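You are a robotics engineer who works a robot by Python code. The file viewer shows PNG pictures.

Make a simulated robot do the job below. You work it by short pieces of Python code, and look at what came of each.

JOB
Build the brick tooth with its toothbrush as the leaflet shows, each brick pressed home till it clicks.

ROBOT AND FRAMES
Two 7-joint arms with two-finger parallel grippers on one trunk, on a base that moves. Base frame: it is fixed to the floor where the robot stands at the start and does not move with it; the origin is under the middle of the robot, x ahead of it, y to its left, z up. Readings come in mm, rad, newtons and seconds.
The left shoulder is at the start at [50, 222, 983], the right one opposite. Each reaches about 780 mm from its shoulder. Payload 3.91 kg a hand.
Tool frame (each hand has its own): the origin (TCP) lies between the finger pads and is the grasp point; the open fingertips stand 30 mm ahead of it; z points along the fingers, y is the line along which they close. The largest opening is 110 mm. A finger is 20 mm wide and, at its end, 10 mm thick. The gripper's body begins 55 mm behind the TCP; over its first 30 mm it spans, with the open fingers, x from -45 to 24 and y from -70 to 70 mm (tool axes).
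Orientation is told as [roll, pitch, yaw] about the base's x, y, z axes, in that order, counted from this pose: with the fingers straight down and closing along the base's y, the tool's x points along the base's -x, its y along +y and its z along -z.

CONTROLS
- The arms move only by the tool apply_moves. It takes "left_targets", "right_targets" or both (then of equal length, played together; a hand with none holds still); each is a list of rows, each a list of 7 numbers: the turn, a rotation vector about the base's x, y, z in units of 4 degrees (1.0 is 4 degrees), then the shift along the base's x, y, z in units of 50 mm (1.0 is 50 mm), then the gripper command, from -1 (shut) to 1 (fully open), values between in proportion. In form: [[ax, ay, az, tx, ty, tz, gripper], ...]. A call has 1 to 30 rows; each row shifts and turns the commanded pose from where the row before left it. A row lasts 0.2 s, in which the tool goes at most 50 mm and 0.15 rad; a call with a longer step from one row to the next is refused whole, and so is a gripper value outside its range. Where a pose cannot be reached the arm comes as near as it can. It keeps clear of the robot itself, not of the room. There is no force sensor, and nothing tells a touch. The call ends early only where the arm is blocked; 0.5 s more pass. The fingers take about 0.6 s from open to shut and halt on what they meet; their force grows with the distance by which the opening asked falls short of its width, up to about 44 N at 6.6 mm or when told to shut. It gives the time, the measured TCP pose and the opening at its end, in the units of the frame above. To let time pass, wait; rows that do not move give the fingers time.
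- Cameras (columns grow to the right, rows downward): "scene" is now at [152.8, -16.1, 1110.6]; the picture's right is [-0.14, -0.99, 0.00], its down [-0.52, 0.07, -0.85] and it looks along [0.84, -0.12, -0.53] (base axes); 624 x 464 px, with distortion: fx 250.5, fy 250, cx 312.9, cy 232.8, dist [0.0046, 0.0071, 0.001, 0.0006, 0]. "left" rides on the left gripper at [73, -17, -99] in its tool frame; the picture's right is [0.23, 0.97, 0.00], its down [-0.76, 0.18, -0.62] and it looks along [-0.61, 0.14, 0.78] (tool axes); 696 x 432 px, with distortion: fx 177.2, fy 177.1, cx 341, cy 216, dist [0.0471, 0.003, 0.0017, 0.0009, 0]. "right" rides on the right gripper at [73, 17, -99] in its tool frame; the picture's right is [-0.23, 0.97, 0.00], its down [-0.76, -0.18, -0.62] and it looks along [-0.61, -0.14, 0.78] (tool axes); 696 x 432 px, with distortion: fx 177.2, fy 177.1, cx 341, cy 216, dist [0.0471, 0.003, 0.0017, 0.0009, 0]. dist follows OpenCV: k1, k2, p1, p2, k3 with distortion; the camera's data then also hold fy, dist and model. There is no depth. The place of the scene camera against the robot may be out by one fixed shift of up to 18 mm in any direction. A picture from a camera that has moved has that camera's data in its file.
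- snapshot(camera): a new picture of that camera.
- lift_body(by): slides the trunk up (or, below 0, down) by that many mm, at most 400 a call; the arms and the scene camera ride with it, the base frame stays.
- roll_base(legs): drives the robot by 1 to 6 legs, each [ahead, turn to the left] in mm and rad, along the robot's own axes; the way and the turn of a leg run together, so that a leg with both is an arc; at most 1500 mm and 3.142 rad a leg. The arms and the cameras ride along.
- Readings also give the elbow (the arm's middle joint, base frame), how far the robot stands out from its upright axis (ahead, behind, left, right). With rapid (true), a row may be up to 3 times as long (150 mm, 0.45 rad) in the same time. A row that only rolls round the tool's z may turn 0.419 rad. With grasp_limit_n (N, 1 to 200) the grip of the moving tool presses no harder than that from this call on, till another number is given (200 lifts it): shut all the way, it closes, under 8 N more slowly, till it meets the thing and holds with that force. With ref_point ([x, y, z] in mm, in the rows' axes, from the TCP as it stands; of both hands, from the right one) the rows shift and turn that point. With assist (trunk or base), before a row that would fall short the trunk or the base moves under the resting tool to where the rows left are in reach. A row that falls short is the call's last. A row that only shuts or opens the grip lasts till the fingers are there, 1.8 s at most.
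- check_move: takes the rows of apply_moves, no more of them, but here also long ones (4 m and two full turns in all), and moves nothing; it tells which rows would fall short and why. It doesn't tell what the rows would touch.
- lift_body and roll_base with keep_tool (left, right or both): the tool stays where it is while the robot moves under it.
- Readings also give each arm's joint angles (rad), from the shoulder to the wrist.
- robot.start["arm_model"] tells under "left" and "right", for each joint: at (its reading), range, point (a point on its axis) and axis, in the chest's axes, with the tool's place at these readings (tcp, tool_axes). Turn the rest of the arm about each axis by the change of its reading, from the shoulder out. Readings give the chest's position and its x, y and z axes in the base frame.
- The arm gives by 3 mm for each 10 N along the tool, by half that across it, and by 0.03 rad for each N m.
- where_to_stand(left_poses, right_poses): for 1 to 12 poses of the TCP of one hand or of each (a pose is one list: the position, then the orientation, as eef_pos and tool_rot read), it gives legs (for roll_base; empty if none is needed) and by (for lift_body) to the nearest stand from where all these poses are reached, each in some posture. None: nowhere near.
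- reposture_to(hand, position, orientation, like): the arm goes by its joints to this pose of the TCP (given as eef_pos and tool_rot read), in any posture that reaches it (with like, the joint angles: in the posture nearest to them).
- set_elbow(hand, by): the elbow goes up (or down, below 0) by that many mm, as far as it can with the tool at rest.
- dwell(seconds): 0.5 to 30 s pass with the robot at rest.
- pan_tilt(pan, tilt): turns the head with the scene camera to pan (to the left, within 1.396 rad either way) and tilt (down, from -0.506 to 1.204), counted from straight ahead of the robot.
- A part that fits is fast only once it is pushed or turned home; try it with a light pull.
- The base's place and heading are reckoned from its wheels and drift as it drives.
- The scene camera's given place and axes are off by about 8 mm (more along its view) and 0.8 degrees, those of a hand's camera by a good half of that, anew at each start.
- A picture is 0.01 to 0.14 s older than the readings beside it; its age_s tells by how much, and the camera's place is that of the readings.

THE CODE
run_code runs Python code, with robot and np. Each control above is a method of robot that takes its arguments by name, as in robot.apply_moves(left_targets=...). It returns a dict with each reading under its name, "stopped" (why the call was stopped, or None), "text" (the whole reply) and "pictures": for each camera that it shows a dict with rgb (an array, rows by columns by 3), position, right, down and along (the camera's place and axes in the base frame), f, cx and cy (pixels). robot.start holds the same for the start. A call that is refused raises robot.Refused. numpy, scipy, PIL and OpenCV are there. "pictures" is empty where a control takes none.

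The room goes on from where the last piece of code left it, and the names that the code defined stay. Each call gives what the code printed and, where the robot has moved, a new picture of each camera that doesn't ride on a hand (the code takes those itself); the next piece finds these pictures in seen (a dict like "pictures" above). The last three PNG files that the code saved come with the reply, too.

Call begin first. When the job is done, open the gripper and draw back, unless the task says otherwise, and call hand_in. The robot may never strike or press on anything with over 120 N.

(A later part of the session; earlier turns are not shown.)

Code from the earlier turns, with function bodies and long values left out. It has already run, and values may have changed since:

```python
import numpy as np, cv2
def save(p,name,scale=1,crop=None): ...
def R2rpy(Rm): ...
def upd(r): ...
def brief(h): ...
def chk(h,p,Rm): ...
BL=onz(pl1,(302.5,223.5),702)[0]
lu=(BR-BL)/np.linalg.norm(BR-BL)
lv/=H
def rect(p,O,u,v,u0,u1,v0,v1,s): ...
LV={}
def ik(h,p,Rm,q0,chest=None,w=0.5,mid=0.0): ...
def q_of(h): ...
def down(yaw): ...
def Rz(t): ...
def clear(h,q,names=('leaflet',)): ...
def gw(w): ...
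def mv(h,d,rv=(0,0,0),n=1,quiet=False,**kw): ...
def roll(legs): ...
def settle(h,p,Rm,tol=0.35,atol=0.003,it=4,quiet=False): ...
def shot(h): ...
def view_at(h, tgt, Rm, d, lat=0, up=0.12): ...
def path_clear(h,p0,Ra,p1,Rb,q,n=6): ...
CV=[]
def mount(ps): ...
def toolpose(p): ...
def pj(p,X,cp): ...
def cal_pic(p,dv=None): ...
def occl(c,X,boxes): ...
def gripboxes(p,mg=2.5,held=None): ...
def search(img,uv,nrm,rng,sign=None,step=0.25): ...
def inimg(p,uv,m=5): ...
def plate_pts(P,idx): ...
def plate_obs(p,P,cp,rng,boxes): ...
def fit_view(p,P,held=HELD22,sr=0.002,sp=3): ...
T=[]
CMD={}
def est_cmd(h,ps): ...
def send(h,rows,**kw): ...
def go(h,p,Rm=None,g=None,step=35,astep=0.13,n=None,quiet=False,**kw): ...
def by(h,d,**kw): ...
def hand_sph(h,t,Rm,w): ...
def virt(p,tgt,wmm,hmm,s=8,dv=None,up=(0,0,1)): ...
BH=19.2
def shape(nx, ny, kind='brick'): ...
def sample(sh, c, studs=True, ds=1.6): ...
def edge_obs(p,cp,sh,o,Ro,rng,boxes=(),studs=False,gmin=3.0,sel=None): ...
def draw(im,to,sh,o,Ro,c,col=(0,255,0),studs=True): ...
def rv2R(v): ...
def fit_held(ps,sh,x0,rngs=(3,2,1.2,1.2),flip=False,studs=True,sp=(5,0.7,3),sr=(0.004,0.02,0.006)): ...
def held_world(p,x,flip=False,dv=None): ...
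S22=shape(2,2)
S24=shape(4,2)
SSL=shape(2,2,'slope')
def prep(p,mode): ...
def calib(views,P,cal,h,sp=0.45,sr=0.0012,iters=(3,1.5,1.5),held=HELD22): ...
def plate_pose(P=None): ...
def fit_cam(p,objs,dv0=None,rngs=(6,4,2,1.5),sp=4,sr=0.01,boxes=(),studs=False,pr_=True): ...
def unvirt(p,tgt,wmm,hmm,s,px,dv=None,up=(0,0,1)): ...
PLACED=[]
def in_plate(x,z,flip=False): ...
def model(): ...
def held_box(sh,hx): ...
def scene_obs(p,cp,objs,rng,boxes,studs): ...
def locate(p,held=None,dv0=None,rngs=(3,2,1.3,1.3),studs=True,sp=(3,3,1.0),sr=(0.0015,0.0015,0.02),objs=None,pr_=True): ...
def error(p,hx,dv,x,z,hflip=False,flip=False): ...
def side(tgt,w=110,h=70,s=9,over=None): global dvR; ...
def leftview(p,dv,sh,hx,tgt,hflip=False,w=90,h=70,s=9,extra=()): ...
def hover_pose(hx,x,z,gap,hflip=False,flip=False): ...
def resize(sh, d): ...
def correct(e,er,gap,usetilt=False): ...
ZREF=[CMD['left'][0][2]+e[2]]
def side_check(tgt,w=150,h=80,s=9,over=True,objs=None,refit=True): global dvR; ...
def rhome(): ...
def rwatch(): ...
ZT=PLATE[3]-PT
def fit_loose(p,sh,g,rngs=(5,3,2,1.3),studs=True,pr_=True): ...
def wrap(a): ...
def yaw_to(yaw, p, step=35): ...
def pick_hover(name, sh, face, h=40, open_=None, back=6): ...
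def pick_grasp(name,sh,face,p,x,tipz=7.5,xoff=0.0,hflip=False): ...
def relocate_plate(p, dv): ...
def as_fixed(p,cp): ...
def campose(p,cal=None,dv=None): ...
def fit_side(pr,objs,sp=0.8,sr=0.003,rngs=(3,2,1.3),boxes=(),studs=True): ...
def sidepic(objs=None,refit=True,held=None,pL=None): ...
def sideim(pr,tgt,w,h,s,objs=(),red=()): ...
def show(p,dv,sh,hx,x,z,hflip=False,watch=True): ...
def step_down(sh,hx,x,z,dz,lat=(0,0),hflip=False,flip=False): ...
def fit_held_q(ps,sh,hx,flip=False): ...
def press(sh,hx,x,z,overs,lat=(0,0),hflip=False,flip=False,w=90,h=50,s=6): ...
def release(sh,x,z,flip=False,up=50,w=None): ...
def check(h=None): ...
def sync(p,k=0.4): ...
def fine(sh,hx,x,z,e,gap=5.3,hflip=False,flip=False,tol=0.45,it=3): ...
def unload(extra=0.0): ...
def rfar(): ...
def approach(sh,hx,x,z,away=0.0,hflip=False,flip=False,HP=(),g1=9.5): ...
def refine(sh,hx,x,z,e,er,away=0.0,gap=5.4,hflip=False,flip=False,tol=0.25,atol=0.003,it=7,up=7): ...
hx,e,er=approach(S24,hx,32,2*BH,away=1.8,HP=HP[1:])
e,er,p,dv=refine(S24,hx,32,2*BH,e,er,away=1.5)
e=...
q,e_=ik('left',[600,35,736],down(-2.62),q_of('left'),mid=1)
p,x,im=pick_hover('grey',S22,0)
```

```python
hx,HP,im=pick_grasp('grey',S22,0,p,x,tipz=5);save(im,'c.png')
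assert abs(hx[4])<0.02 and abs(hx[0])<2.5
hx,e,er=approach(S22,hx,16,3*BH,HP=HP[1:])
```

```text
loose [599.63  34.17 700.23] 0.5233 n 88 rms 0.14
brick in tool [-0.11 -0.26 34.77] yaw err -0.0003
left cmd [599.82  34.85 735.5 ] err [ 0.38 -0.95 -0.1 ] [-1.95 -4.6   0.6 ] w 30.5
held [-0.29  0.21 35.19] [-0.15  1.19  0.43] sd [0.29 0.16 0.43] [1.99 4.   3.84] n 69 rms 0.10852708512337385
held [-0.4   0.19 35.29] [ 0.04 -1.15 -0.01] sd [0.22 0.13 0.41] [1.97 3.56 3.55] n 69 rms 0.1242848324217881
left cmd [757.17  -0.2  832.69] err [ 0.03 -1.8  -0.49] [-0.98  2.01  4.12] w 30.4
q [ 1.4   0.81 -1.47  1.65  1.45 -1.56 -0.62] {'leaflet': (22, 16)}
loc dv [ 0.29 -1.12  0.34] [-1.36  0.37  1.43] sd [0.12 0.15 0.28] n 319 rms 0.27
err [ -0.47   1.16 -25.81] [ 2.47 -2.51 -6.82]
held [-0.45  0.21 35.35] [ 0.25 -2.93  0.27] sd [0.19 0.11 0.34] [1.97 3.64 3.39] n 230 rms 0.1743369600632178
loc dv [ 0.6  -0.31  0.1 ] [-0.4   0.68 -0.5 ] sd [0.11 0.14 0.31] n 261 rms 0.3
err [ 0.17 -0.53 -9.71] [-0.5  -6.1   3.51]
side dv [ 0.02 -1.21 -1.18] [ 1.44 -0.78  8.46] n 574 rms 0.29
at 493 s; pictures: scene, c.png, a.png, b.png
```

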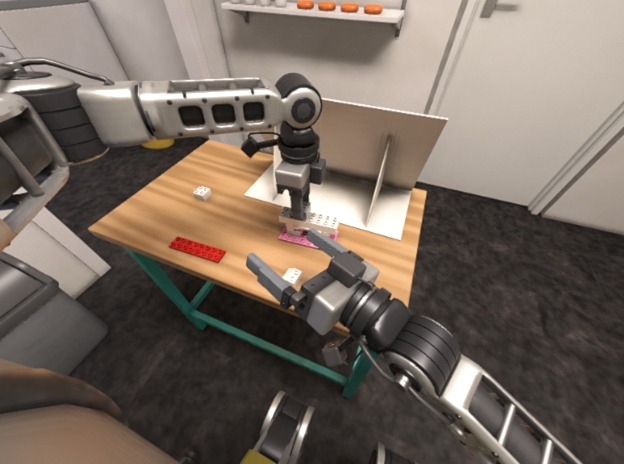

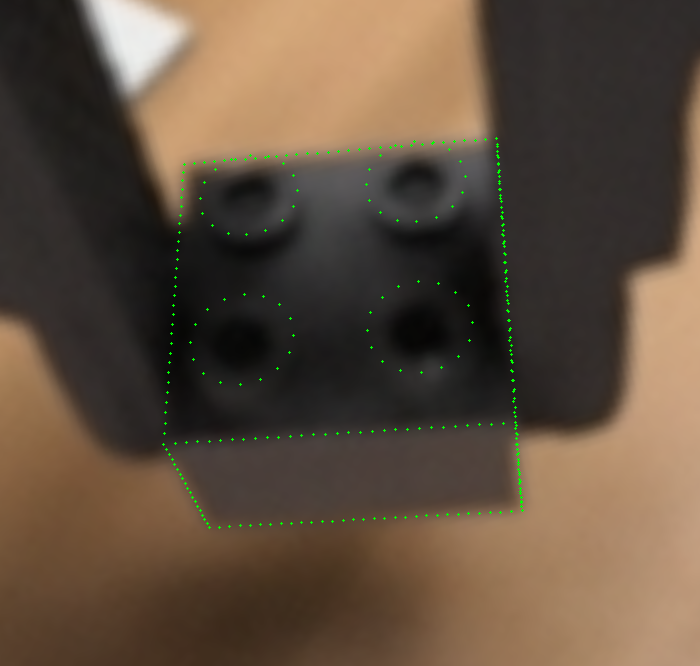

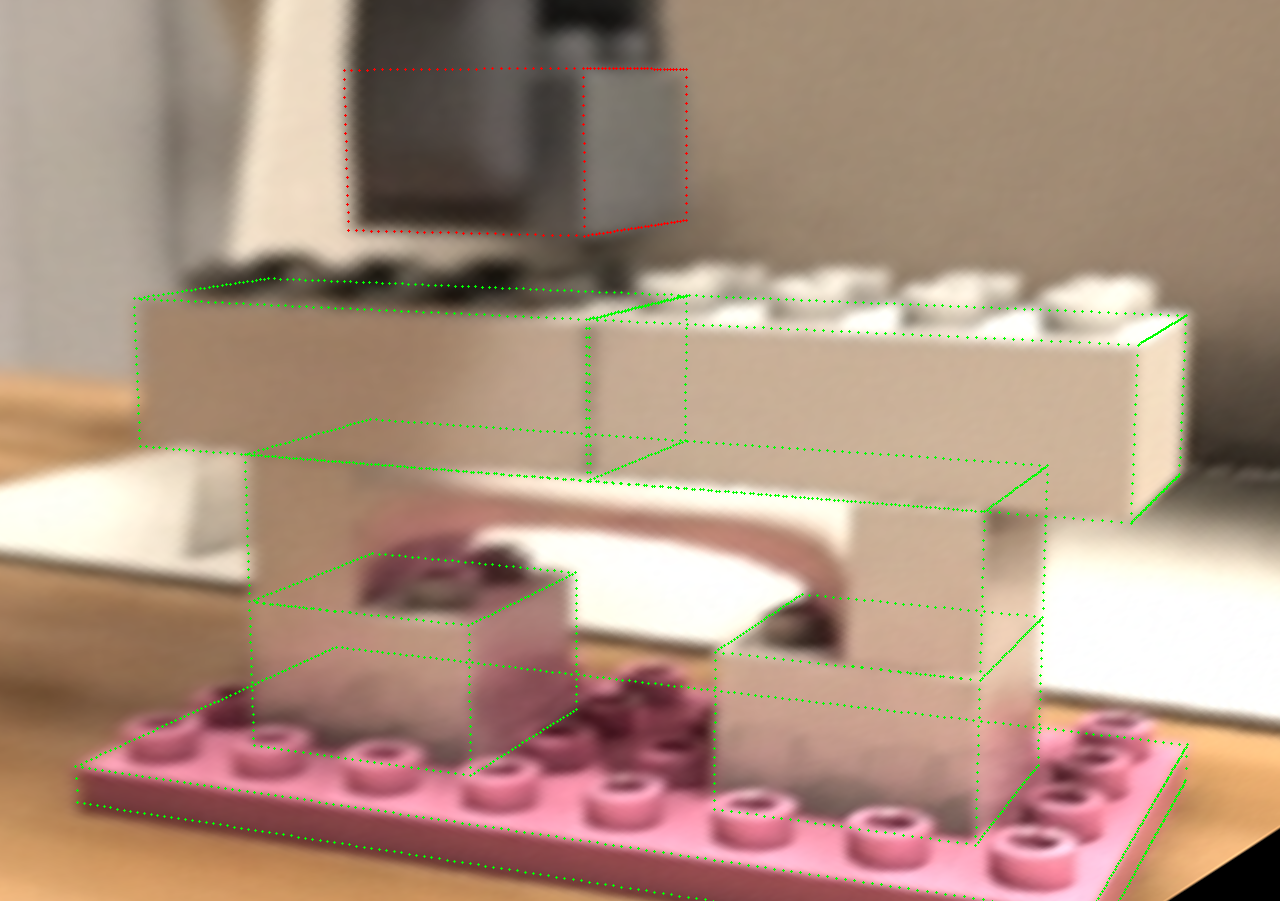

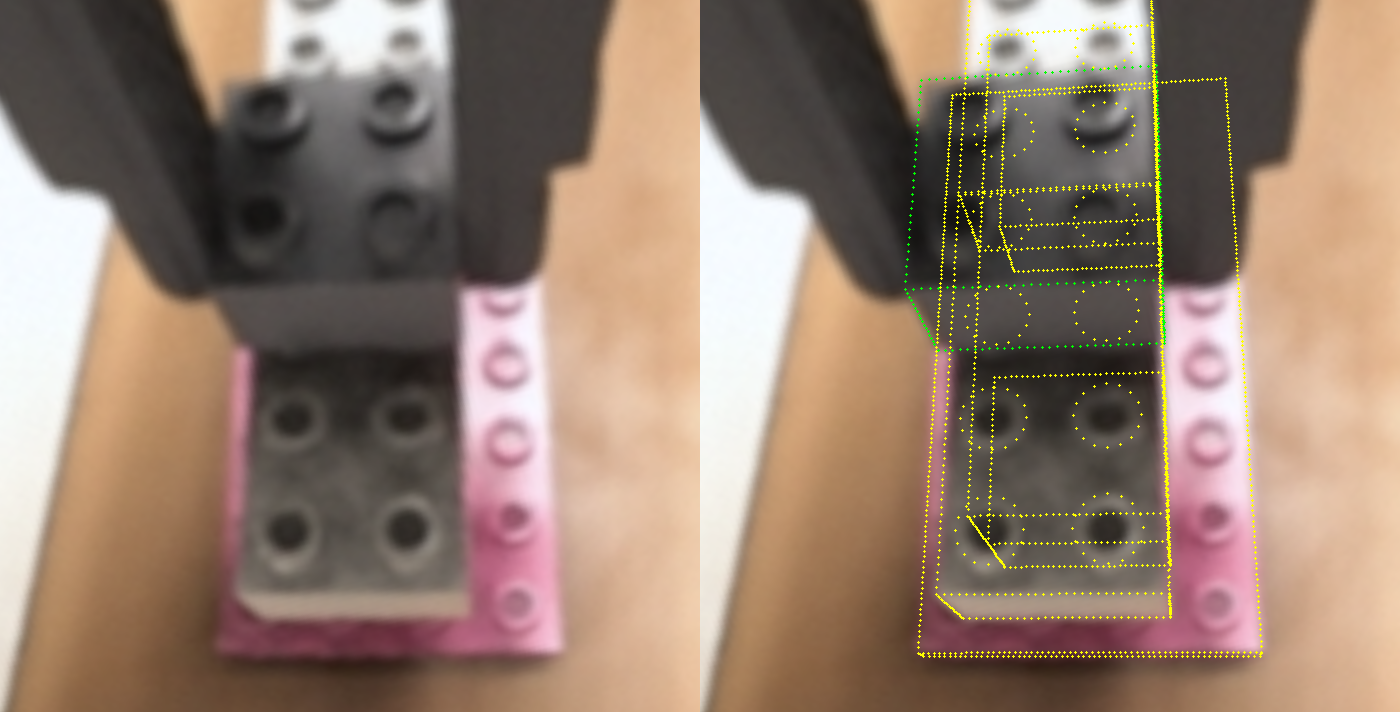

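```python
def seat(sh,hx,x,z,final,hflip=False,flip=False,w=110):
    p,dv,h2,e=press(sh,hx,x,z,[-3.5,-1.5,0.5],hflip=hflip,flip=flip,w=w,h=55,s=5)
    if -e[2]>3.85: print('NOT ENTERED');return p,dv,h2,e
    return press(sh,hx,x,z,final,hflip=hflip,flip=flip,w=w,h=55,s=5 if len(final)>4 else 7)
e,er,p,dv=refine(S22,hx,16,3*BH,e,er)
p,dv,h2,e=seat(S22,hx,16,3*BH,[2.5,5,8,10.5])
```

```text
refine [ 0.79  0.21 -5.19] [ 1.49 -7.55  1.24] dv [ 0.24 -1.05  0.34]
refine [ 0.23  0.02 -5.54] [ 1.   -7.84  1.08] dv [ 0.22 -0.56  0.18]
side dv [-0.09 -1.06 -1.11] [ 1.2  -0.82  6.84] n 515 rms 0.27
cmd below seat -3.5 gap 4.21 F~2 lat [ 0.02 -0.03] rot [ 1.85 -8.24  0.43] slip [-0.19  0.06  0.13] -3 dv [ 0.6  -0.38  0.25] w 30.4
cmd below seat -1.5 gap 3.44 F~6 lat [0.15 0.07] rot [ 2.65 -7.53  0.11] slip [-0.21  0.07  0.3 ] -1 dv [ 0.45 -0.47 -0.23] w 30.4
cmd below seat 0.5 gap 3.67 F~14 lat [0.06 0.02] rot [ 3.1  -8.17  0.85] slip [-0.13  0.04  0.18] -0 dv [ 0.52 -0.41  0.2 ] w 30.4
side dv [-0.07 -0.65 -0.68] [ 1.2  -0.63  7.6 ] n 521 rms 0.29
cmd below seat 2.5 gap 3.27 F~19 lat [0.1  0.12] rot [ 3.19 -8.06 -0.01] slip [-0.14  0.05  0.15] -1 dv [ 0.48 -0.38 -0.01] w 30.4
cmd below seat 5.0 gap 0.83 F~19 lat [0.07 0.06] rot [ 4.19 -7.79 -0.04] slip [-0.14  0.04  0.12] -1 dv [0.16 0.32 0.54] w 30.4
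cmd below seat 8.0 gap 0.77 F~29 lat [0.07 0.07] rot [ 3.69 -5.88 -0.19] slip [-0.13  0.06  0.21] -1 dv [0.17 0.37 0.54] w 30.4
cmd below seat 10.5 gap 0.80 F~38 lat [0.06 0.06] rot [ 3.61 -6.04  0.12] slip [-0.14  0.07  0.18] 0 dv [0.23 0.43 0.56] w 30.4
at 514 s; pictures: scene, a.png
```

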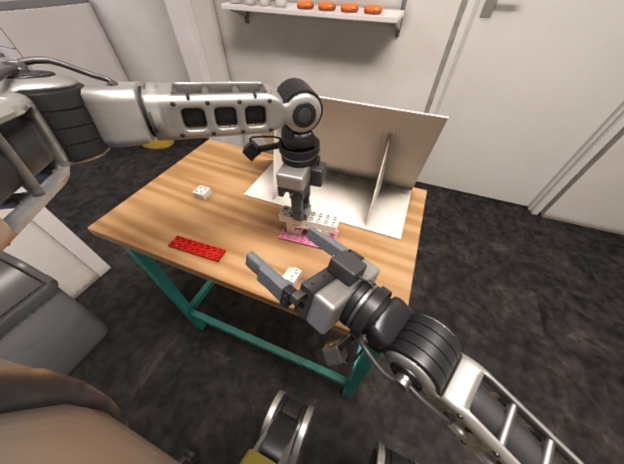

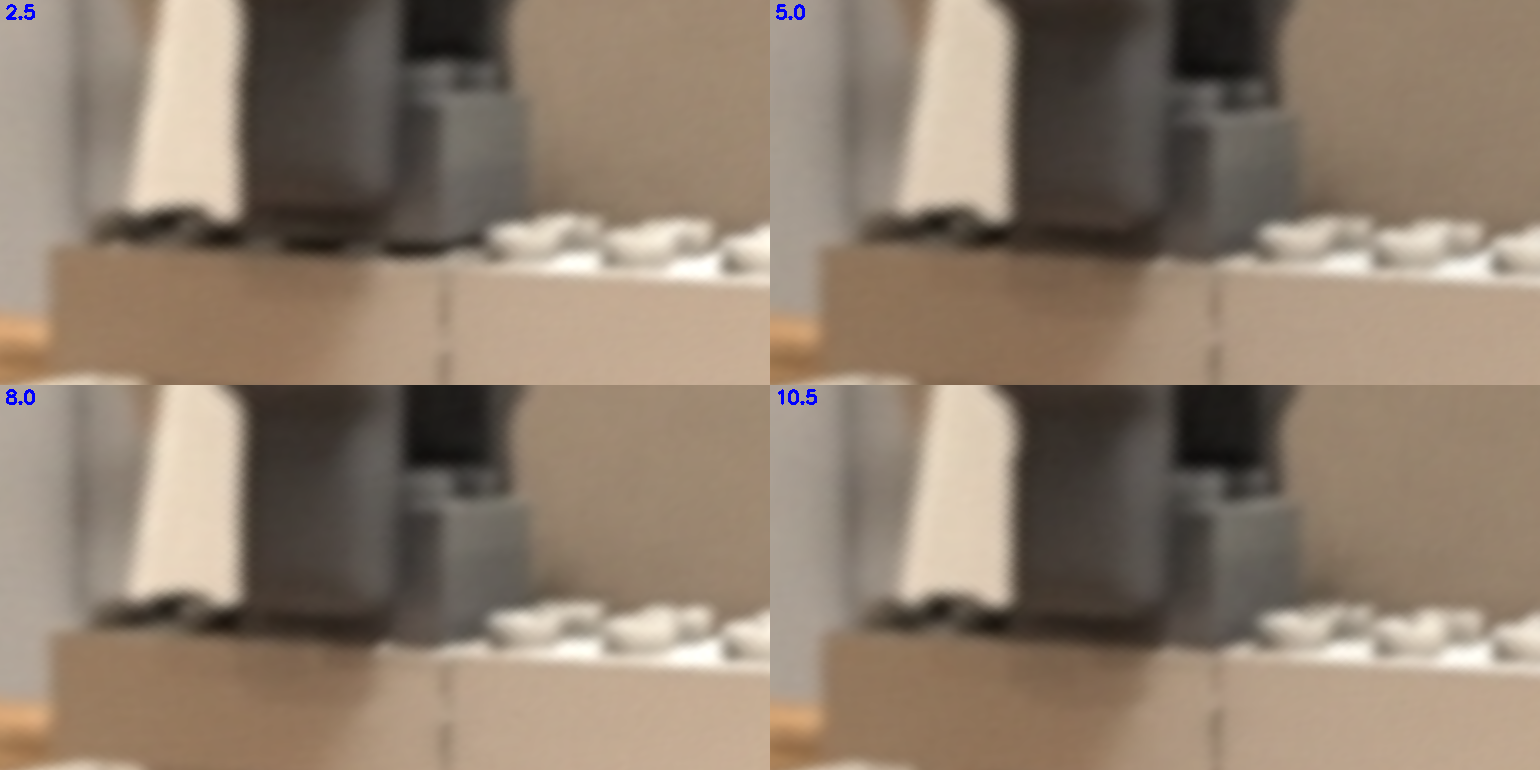

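```python
unload(0.5);release(S22,16,3*BH);p,pr=check()
rhome()
print(chk('left',[1058,-56,850],down(-1.7)))
go('left',[900,30,865],down(-2.2),quiet=True)
p,x,im=pick_hover('wfar',S22,np.pi/2);save(im,'b.png');print(sync(p,0.3))
```

```text
loc dv [-0.03 -0.11 -0.49] [-3.01 -1.34  6.73] sd [0.14 0.15 0.22] n 468 rms 0.27
plate now [740.79   0.05] -0.0204
side dv [ 0.05 -0.36 -0.99] [ 1.47 -0.55  1.22] n 598 rms 0.31
every row is in reach
left cmd [1058.  -56.  865.] err [-1.1  1.2 -2.3] [0.76 5.95 5.8 ] w 53.1
loose [1055.9   -55.3   699.37] -0.1147 n 129 rms 0.23
q [ 1.24  1.02 -1.35  0.89  1.48 -1.42 -0.15] {'leaflet': (79, 14)}
(array([-0.46,  0.97, -0.42]), array([ 4.14, -1.34,  3.71]))
at 526 s; pictures: scene, a.png, c.png, b.png
```

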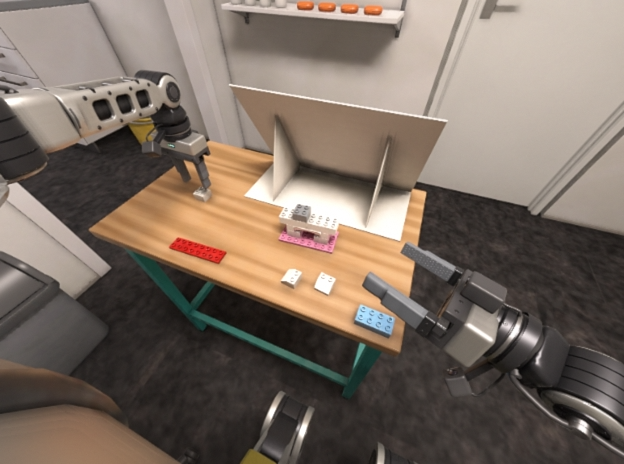

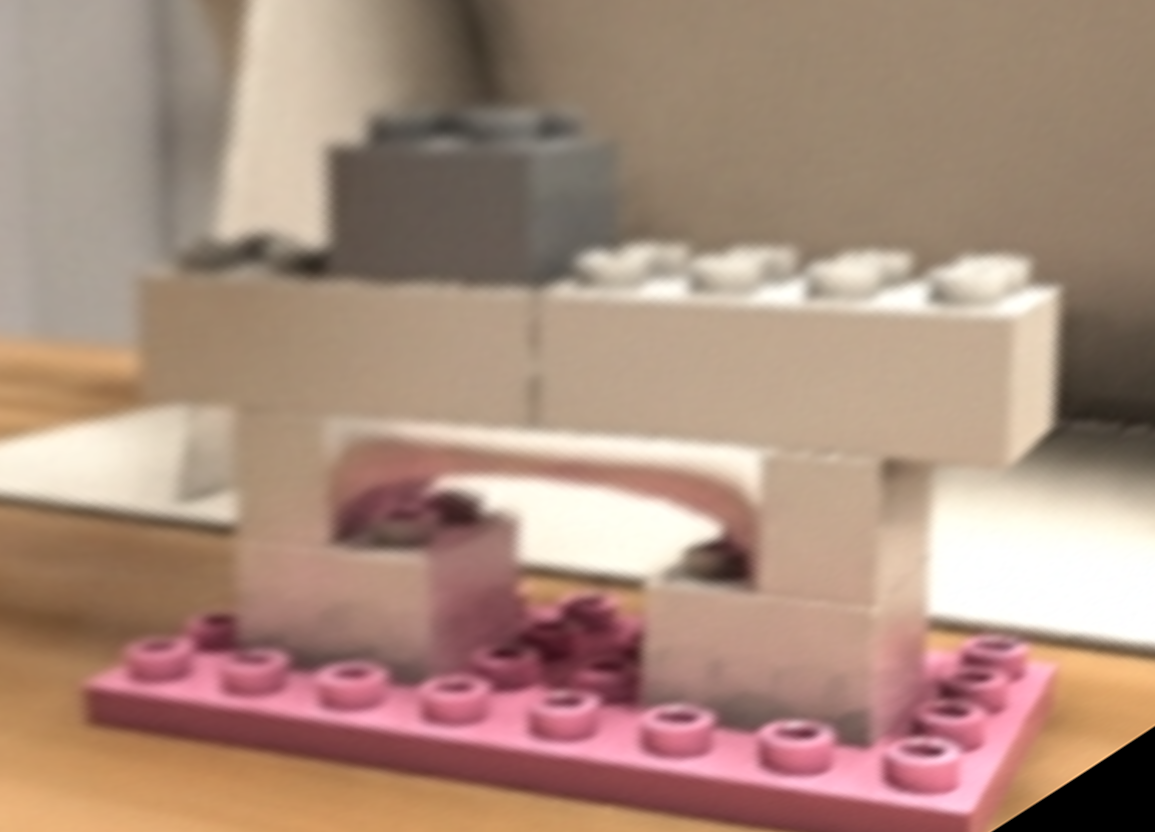

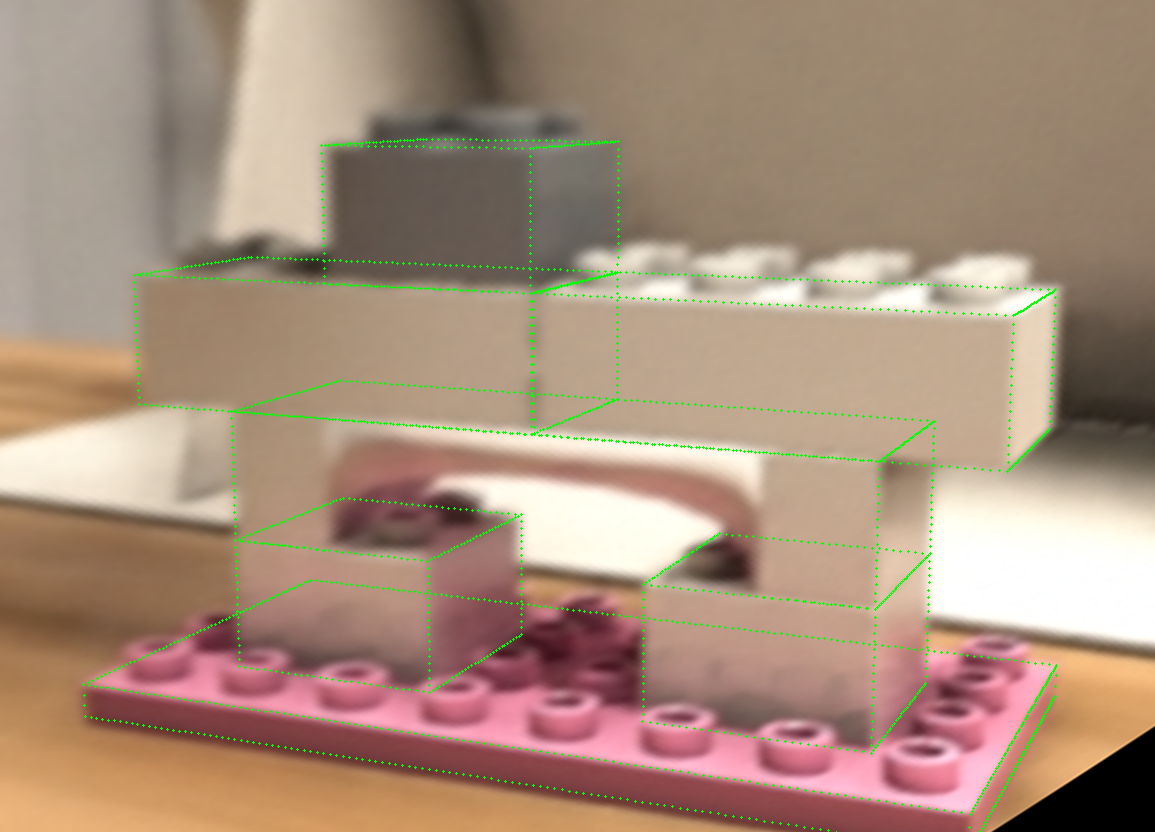

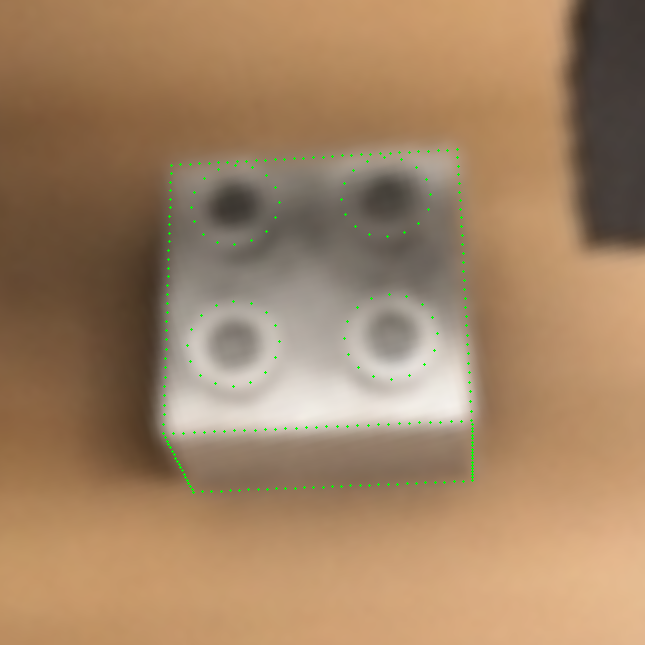

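```python
hx,HP,im=pick_grasp('wfar',S22,np.pi/2,p,x,tipz=5);save(im,'c.png')
assert abs(hx[4])<0.02 and abs(hx[0])<2.5
go('left',[950,40,860],down(-2.2),quiet=True)
go('left',[820,30,860],down(-2.9),quiet=True)
hx,e,er=approach(S22,hx,-16,3*BH,away=-1.8,HP=HP[1:])
```

```text
loose [1055.88  -55.81  699.62] -0.1053 n 122 rms 0.22
brick in tool [ 1.02 -0.29 36.34] yaw err 0.0125
left cmd [1055.93  -55.95  735.5 ] err [ 0.47 -1.25  1.3 ] [ 3.75 -2.44  3.51] w 30.4
held [ 1.56 -0.16 35.46] [ 0.59 -1.44 -4.43] sd [0.22 0.13 0.43] [2.09 3.24 4.16] n 94 rms 0.17010793243300285
held [ 1.02  0.02 35.7 ] [  0.38 -17.49  -2.67] sd [0.24 0.15 0.51] [2.   4.6  3.75] n 87 rms 0.19866647275262855
left cmd [721.97   0.46 860.  ] err [-0.17 -0.86 -0.4 ] [-2.95  2.07 -0.5 ] w 30.4
q [ 1.39  0.71 -1.35  1.64  1.44 -1.68 -0.56] {'leaflet': (25, 16)}
loc dv [ 0.55  0.11 -0.64] [-4.15 -0.64 -3.42] sd [0.09 0.13 0.23] n 352 rms 0.23
err [  2.22   0.26 -25.9 ] [  3.47 -20.5    1.86]
held [ 0.83  0.08 35.83] [  0.54 -16.78  -2.88] sd [0.17 0.1  0.33] [1.94 3.16 3.23] n 258 rms 0.25256133487780613
loc dv [ 0.49 -0.2  -1.23] [-1.55 -0.45 -2.15] sd [0.07 0.12 0.27] n 309 rms 0.2
err [ 1.43 -0.4  -8.85] [ -1.65 -11.1    1.46]
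side dv [-0.13 -0.51 -0.44] [ 0.62 -0.63  0.85] n 577 rms 0.27
at 542 s; pictures: scene, c.png, a.png, b.png
```

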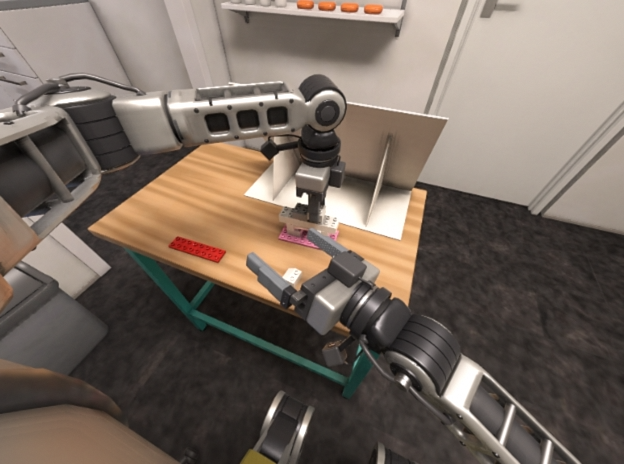

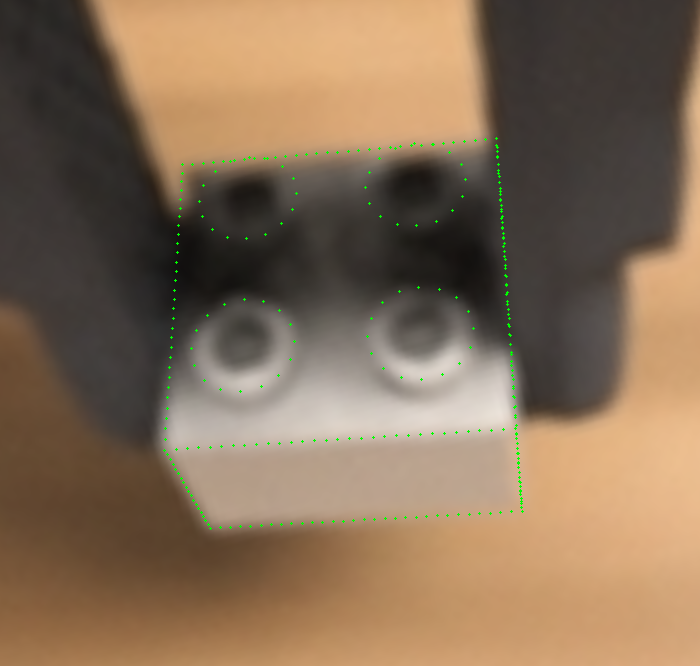

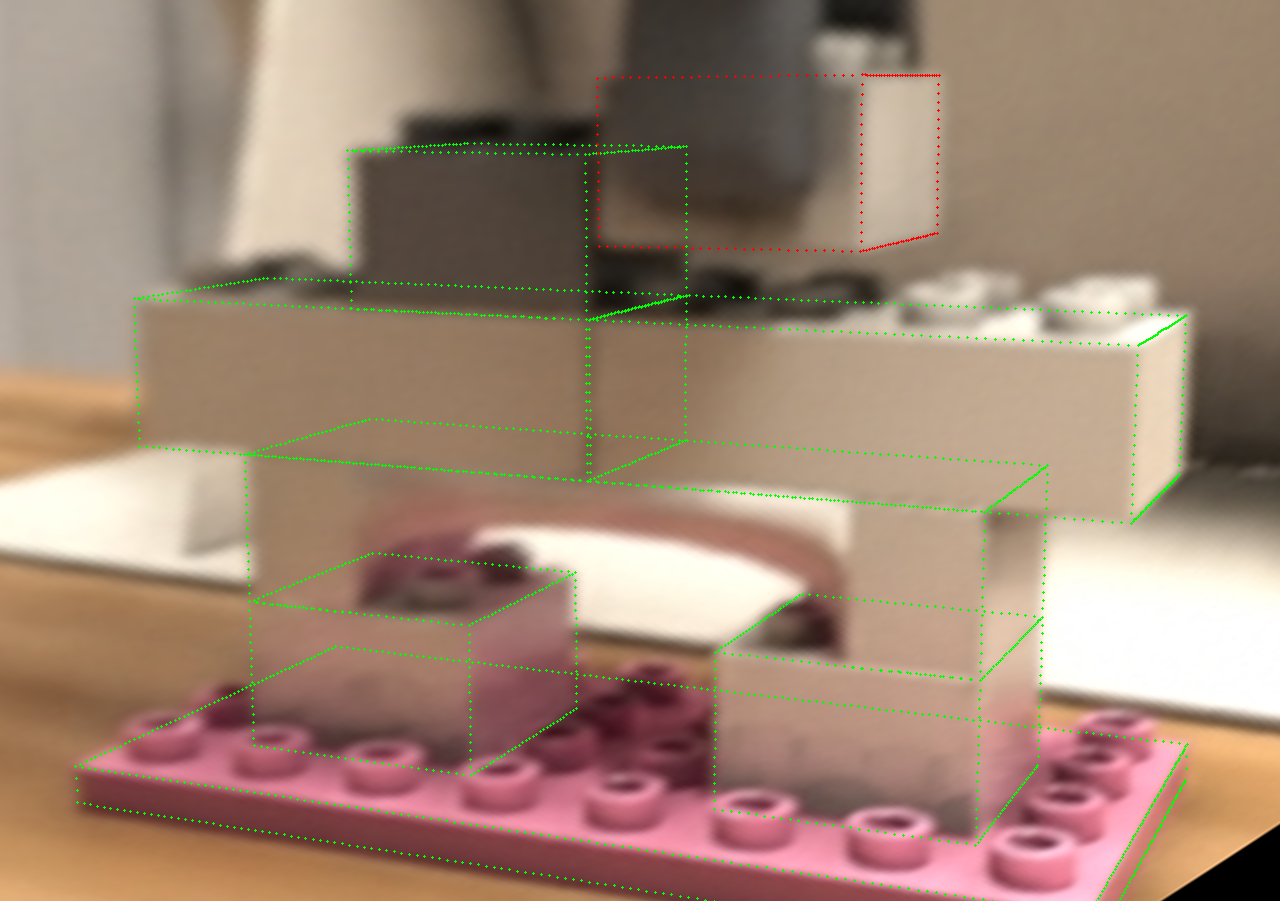

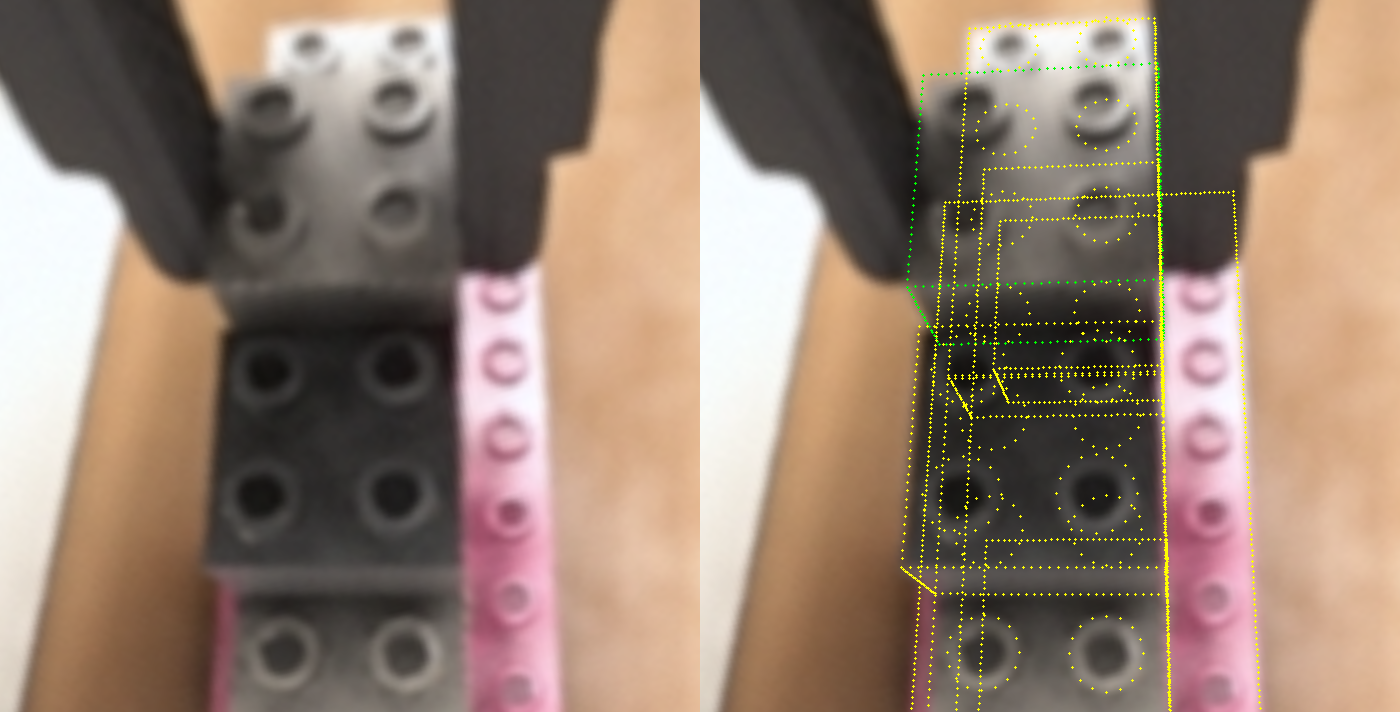

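```python
def level_fit(ps,sh,hx,hflip=False):
    h0=hx.copy();h0[3:]=0;h0[1]=0.2
    return fit_held(ps,sh,h0,flip=hflip,sp=(1,0.15,0.4),sr=(0.001,0.0005,0.002),rngs=(2,1.2,1.2))
hx=level_fit(HP,S22,hx)
p=shot('left');dv=locate(p,held_box(S22,hx),sr=(0.002,0.002,0.02));e,er=error(p,hx,dv,-16,3*BH);print(e,er*1000)
go('left',CMD['left'][0],rv2R(er*[0.5,0.7,0])@CMD['left'][1],n=1,quiet=True)
e,er,p,dv=refine(S22,hx,-16,3*BH,e,er,away=-1.5)
p,dv,h2,e=seat(S22,hx,-16,3*BH,[2.5,5,8,10.5])
```

```text
held [ 1.2   0.03 36.13] [ 0.13 -0.17 -0.97] sd [0.18 0.11 0.35] [1.   0.54 2.14] n 181 rms 0.22247596596740876
loc dv [ 0.52 -0.21 -1.27] [-1.54 -0.3  -2.09] sd [0.06 0.11 0.2 ] n 311 rms 0.21
[ 1.04 -0.37 -8.61] [-0.68  5.3   3.21]
refine [ 0.4   0.26 -5.05] [-0.15  5.02 -5.71] dv [ 0.39  0.47 -0.46]
refine [-0.12 -0.31 -5.03] [-0.4   4.65 -0.37] dv [ 0.02 -0.01 -0.25]
refine [-0.24 -0.64 -5.36] [-0.22  3.74 -0.97] dv [ 0.31 -0.09 -0.3 ]
refine [ 0.79  0.81 -5.52] [ 1.32  3.63 -1.74] dv [ 0.17  1.07 -0.75]
refine [ 0.07  0.74 -5.02] [ 0.73  2.84 -2.35] dv [-0.37  0.64 -1.46]
refine [ 0.58 -0.49 -4.75] [0.03 2.15 4.33] dv [ 0.23 -0.31 -0.13]
refine [ 0.4   0.19 -5.46] [-1.32  1.62  1.9 ] dv [ 0.79 -0.18 -0.36]
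side dv [-0.15 -0.43 -0.41] [ 0.33 -0.59  0.93] n 530 rms 0.29
cmd below seat -3.5 gap 3.59 F~0 lat [-0.23 -0.03] rot [-0.46  1.86  1.48] slip [ 0.07  0.14 -0.15] 1 dv [ 0.73  0.3  -0.47] w 30.4
cmd below seat -1.5 gap 3.14 F~5 lat [-0.23  0.02] rot [0.19 1.88 0.93] slip [ 0.22  0.13 -0.24] 6 dv [ 0.72  0.27 -0.48] w 30.4
cmd below seat 0.5 gap 2.97 F~12 lat [-0.22  0.03] rot [0.36 2.29 0.63] slip [ 0.27  0.1  -0.38] 5 dv [ 0.09  0.75 -1.2 ] w 30.4
side dv [ 0.26  0.27 -0.06] [ 0.35 -0.49  0.55] n 528 rms 0.28
cmd below seat 2.5 gap 2.55 F~17 lat [-0.19 -0.01] rot [4.72 3.15 0.29] slip [ 0.15  0.16 -0.34] 3 dv [-0.2   0.74 -1.39] w 30.4
cmd below seat 5.0 gap -0.12 F~16 lat [-0.2   0.09] rot [ 1.32  2.86 -0.55] slip [ 1.26  0.04 -1.11] 37 dv [ 0.63  0.21 -0.89] w 30.4
cmd below seat 8.0 gap 0.04 F~27 lat [-0.18  0.01] rot [0.55 4.5  0.37] slip [ 1.2   0.11 -1.22] 33 dv [ 0.66  0.25 -0.67] w 30.4
cmd below seat 10.5 gap 0.04 F~35 lat [-0.19  0.03] rot [ 0.82  4.07 -0.37] slip [ 1.41  0.08 -1.51] 35 dv [ 0.69  0.35 -0.67] w 30.4
at 581 s; pictures: scene, a.png
```

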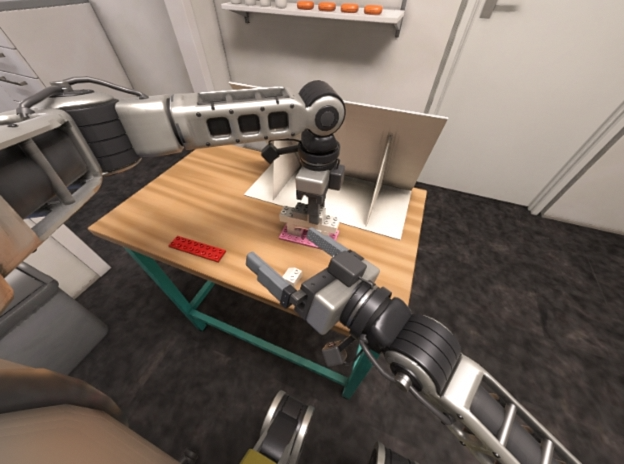

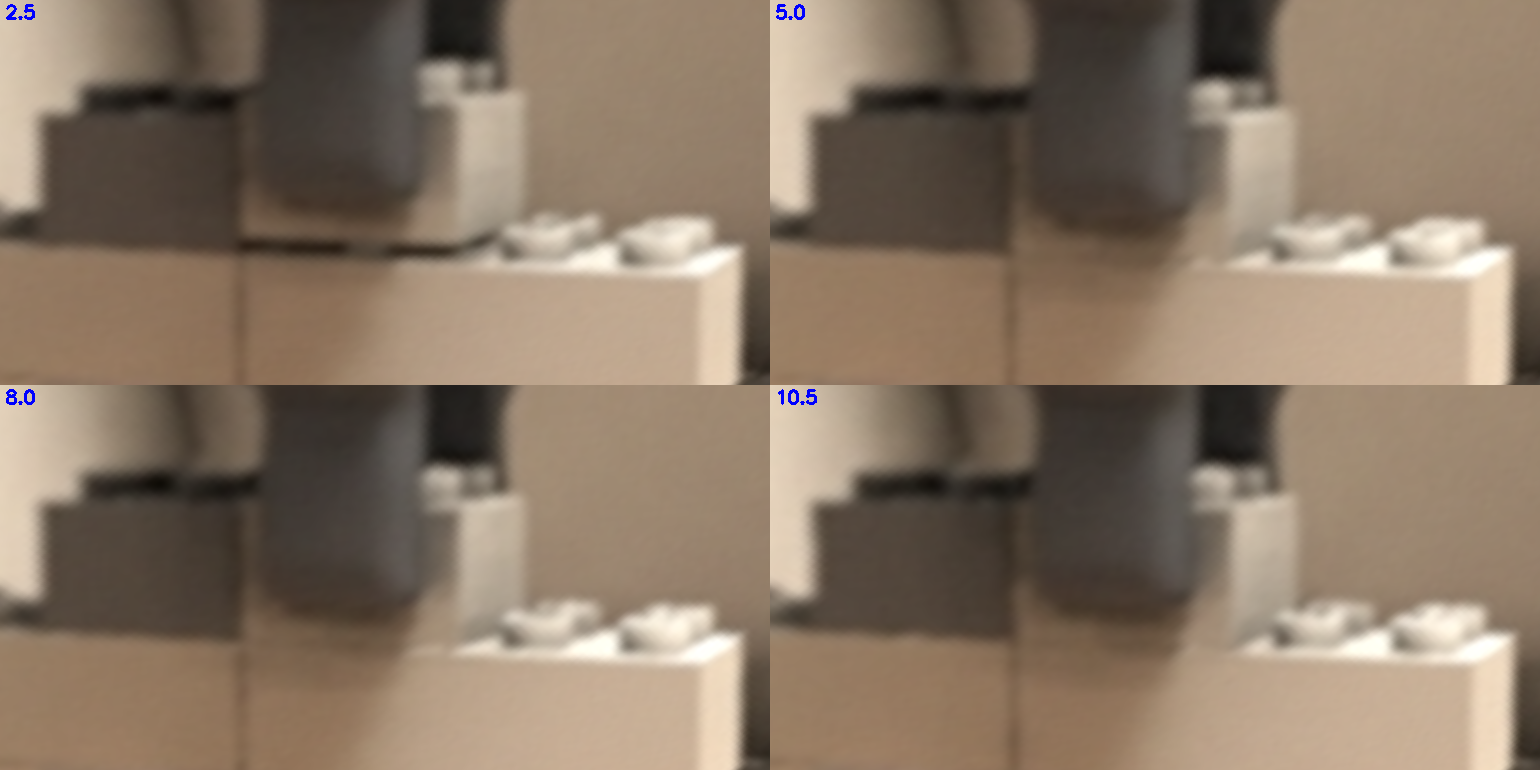

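```python
upd(robot.dwell(seconds=0.5));brief('left');print(CMD['left'][0],ZREF,len(PLACED))
unload(0.0);release(S22,-16,3*BH);p,pr=check()
rhome();rfar()
def yaw_to(yaw,p,step=35):
    p0,Ra=CMD['left'];y0=R2rpy(Ra)[2];f=lambda a:(a+5.4)%(2*np.pi)-5.4
    y0,y1=f(y0),f(yaw)
    if abs(y1-y0)>2.5: go('left',(p0+np.array(p))/2,down((y0+y1)/2),step=step,quiet=True)
    return go('left',p,down(yaw),step=step)
go('left',[CMD['left'][0][0],20,870],quiet=True)
p,x,im=pick_hover('slopeB',SSL,0);save(im,'b.png');print(sync(p,0.3))
```

```text
left pos [722.3, -0.5, 800.0] rot [0.001, 0.004, 3.123] w 30.4 stopped None t 581.2
[723.44   0.66 790.16] [np.float64(800.6586916668989)] 6
loc dv [0.72 1.04 0.3 ] [-3.19 -1.56 -0.88] sd [0.12 0.12 0.19] n 485 rms 0.26
side dv [ 0.56  0.15 -0.64] [ 0.65 -0.96  1.58] n 609 rms 0.3
left cmd [741. 123. 870.] err [-0.1 -0.4 -1.7] [-5.32 -0.86 -1.6 ] w 53.2
loose [739.45 121.27 695.82] -0.2196 n 80 rms 0.23
q [ 1.17  0.94 -1.45  2.13  1.25 -1.52 -0.48] {'leaflet': (130, 16)}
(array([0.54, 0.1 , 0.32]), array([-4.27,  0.44, -1.64]))
at 593 s; pictures: scene, a.png, c.png, b.png
```

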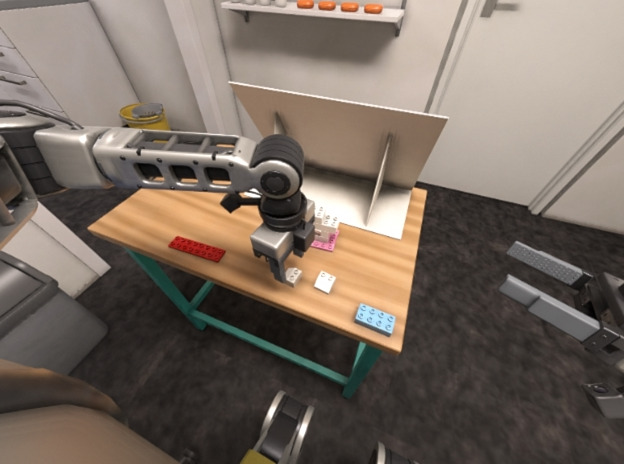

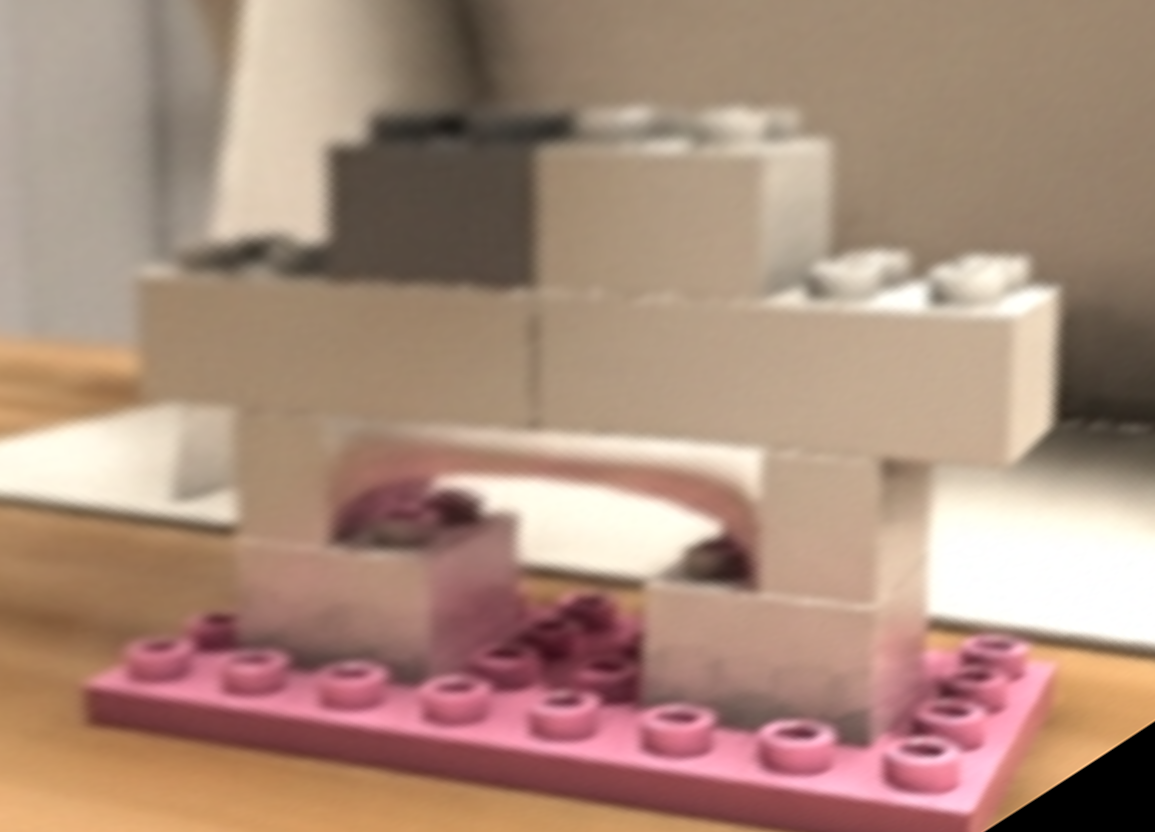

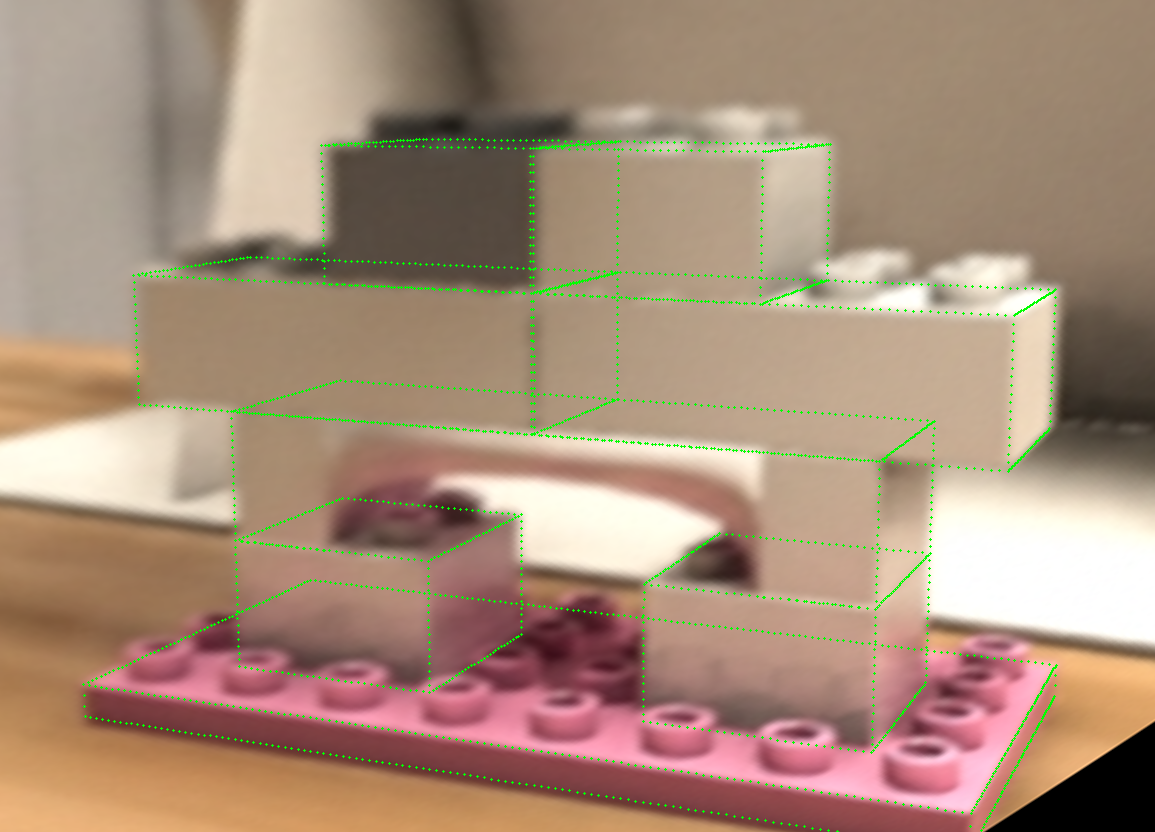

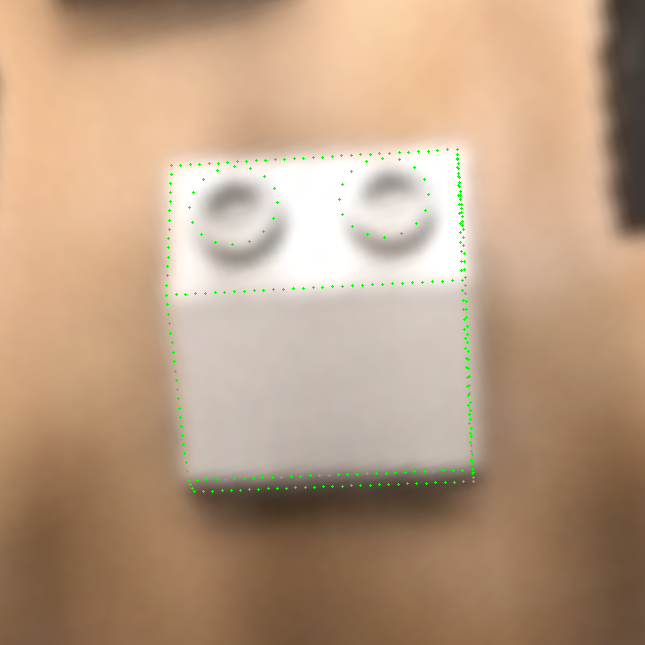

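```python
ims=[]
for q in (T[0],CV[3],CV[12],CV[13],CV[1]):
    for nm in('slopeB','slopeA'):
        g=[741,123,-0.22] if nm=='slopeB' else [672,117,1.36]
        o=np.array([g[0],g[1],ZT]);im,to=virt(q,o+[0,0,10],54,44,6);draw(im,to,SSL,o,Rz(g[2]),campose(q)[0]);ims.append(im)
save(np.vstack([np.hstack(ims[0::2]),np.hstack(ims[1::2])]),'a.png')
save(rect(LV['p56'],BL,lu,lv,120,195,130,170,18),'b.png')
```

```text
at 593 s; pictures: a.png, b.png
```

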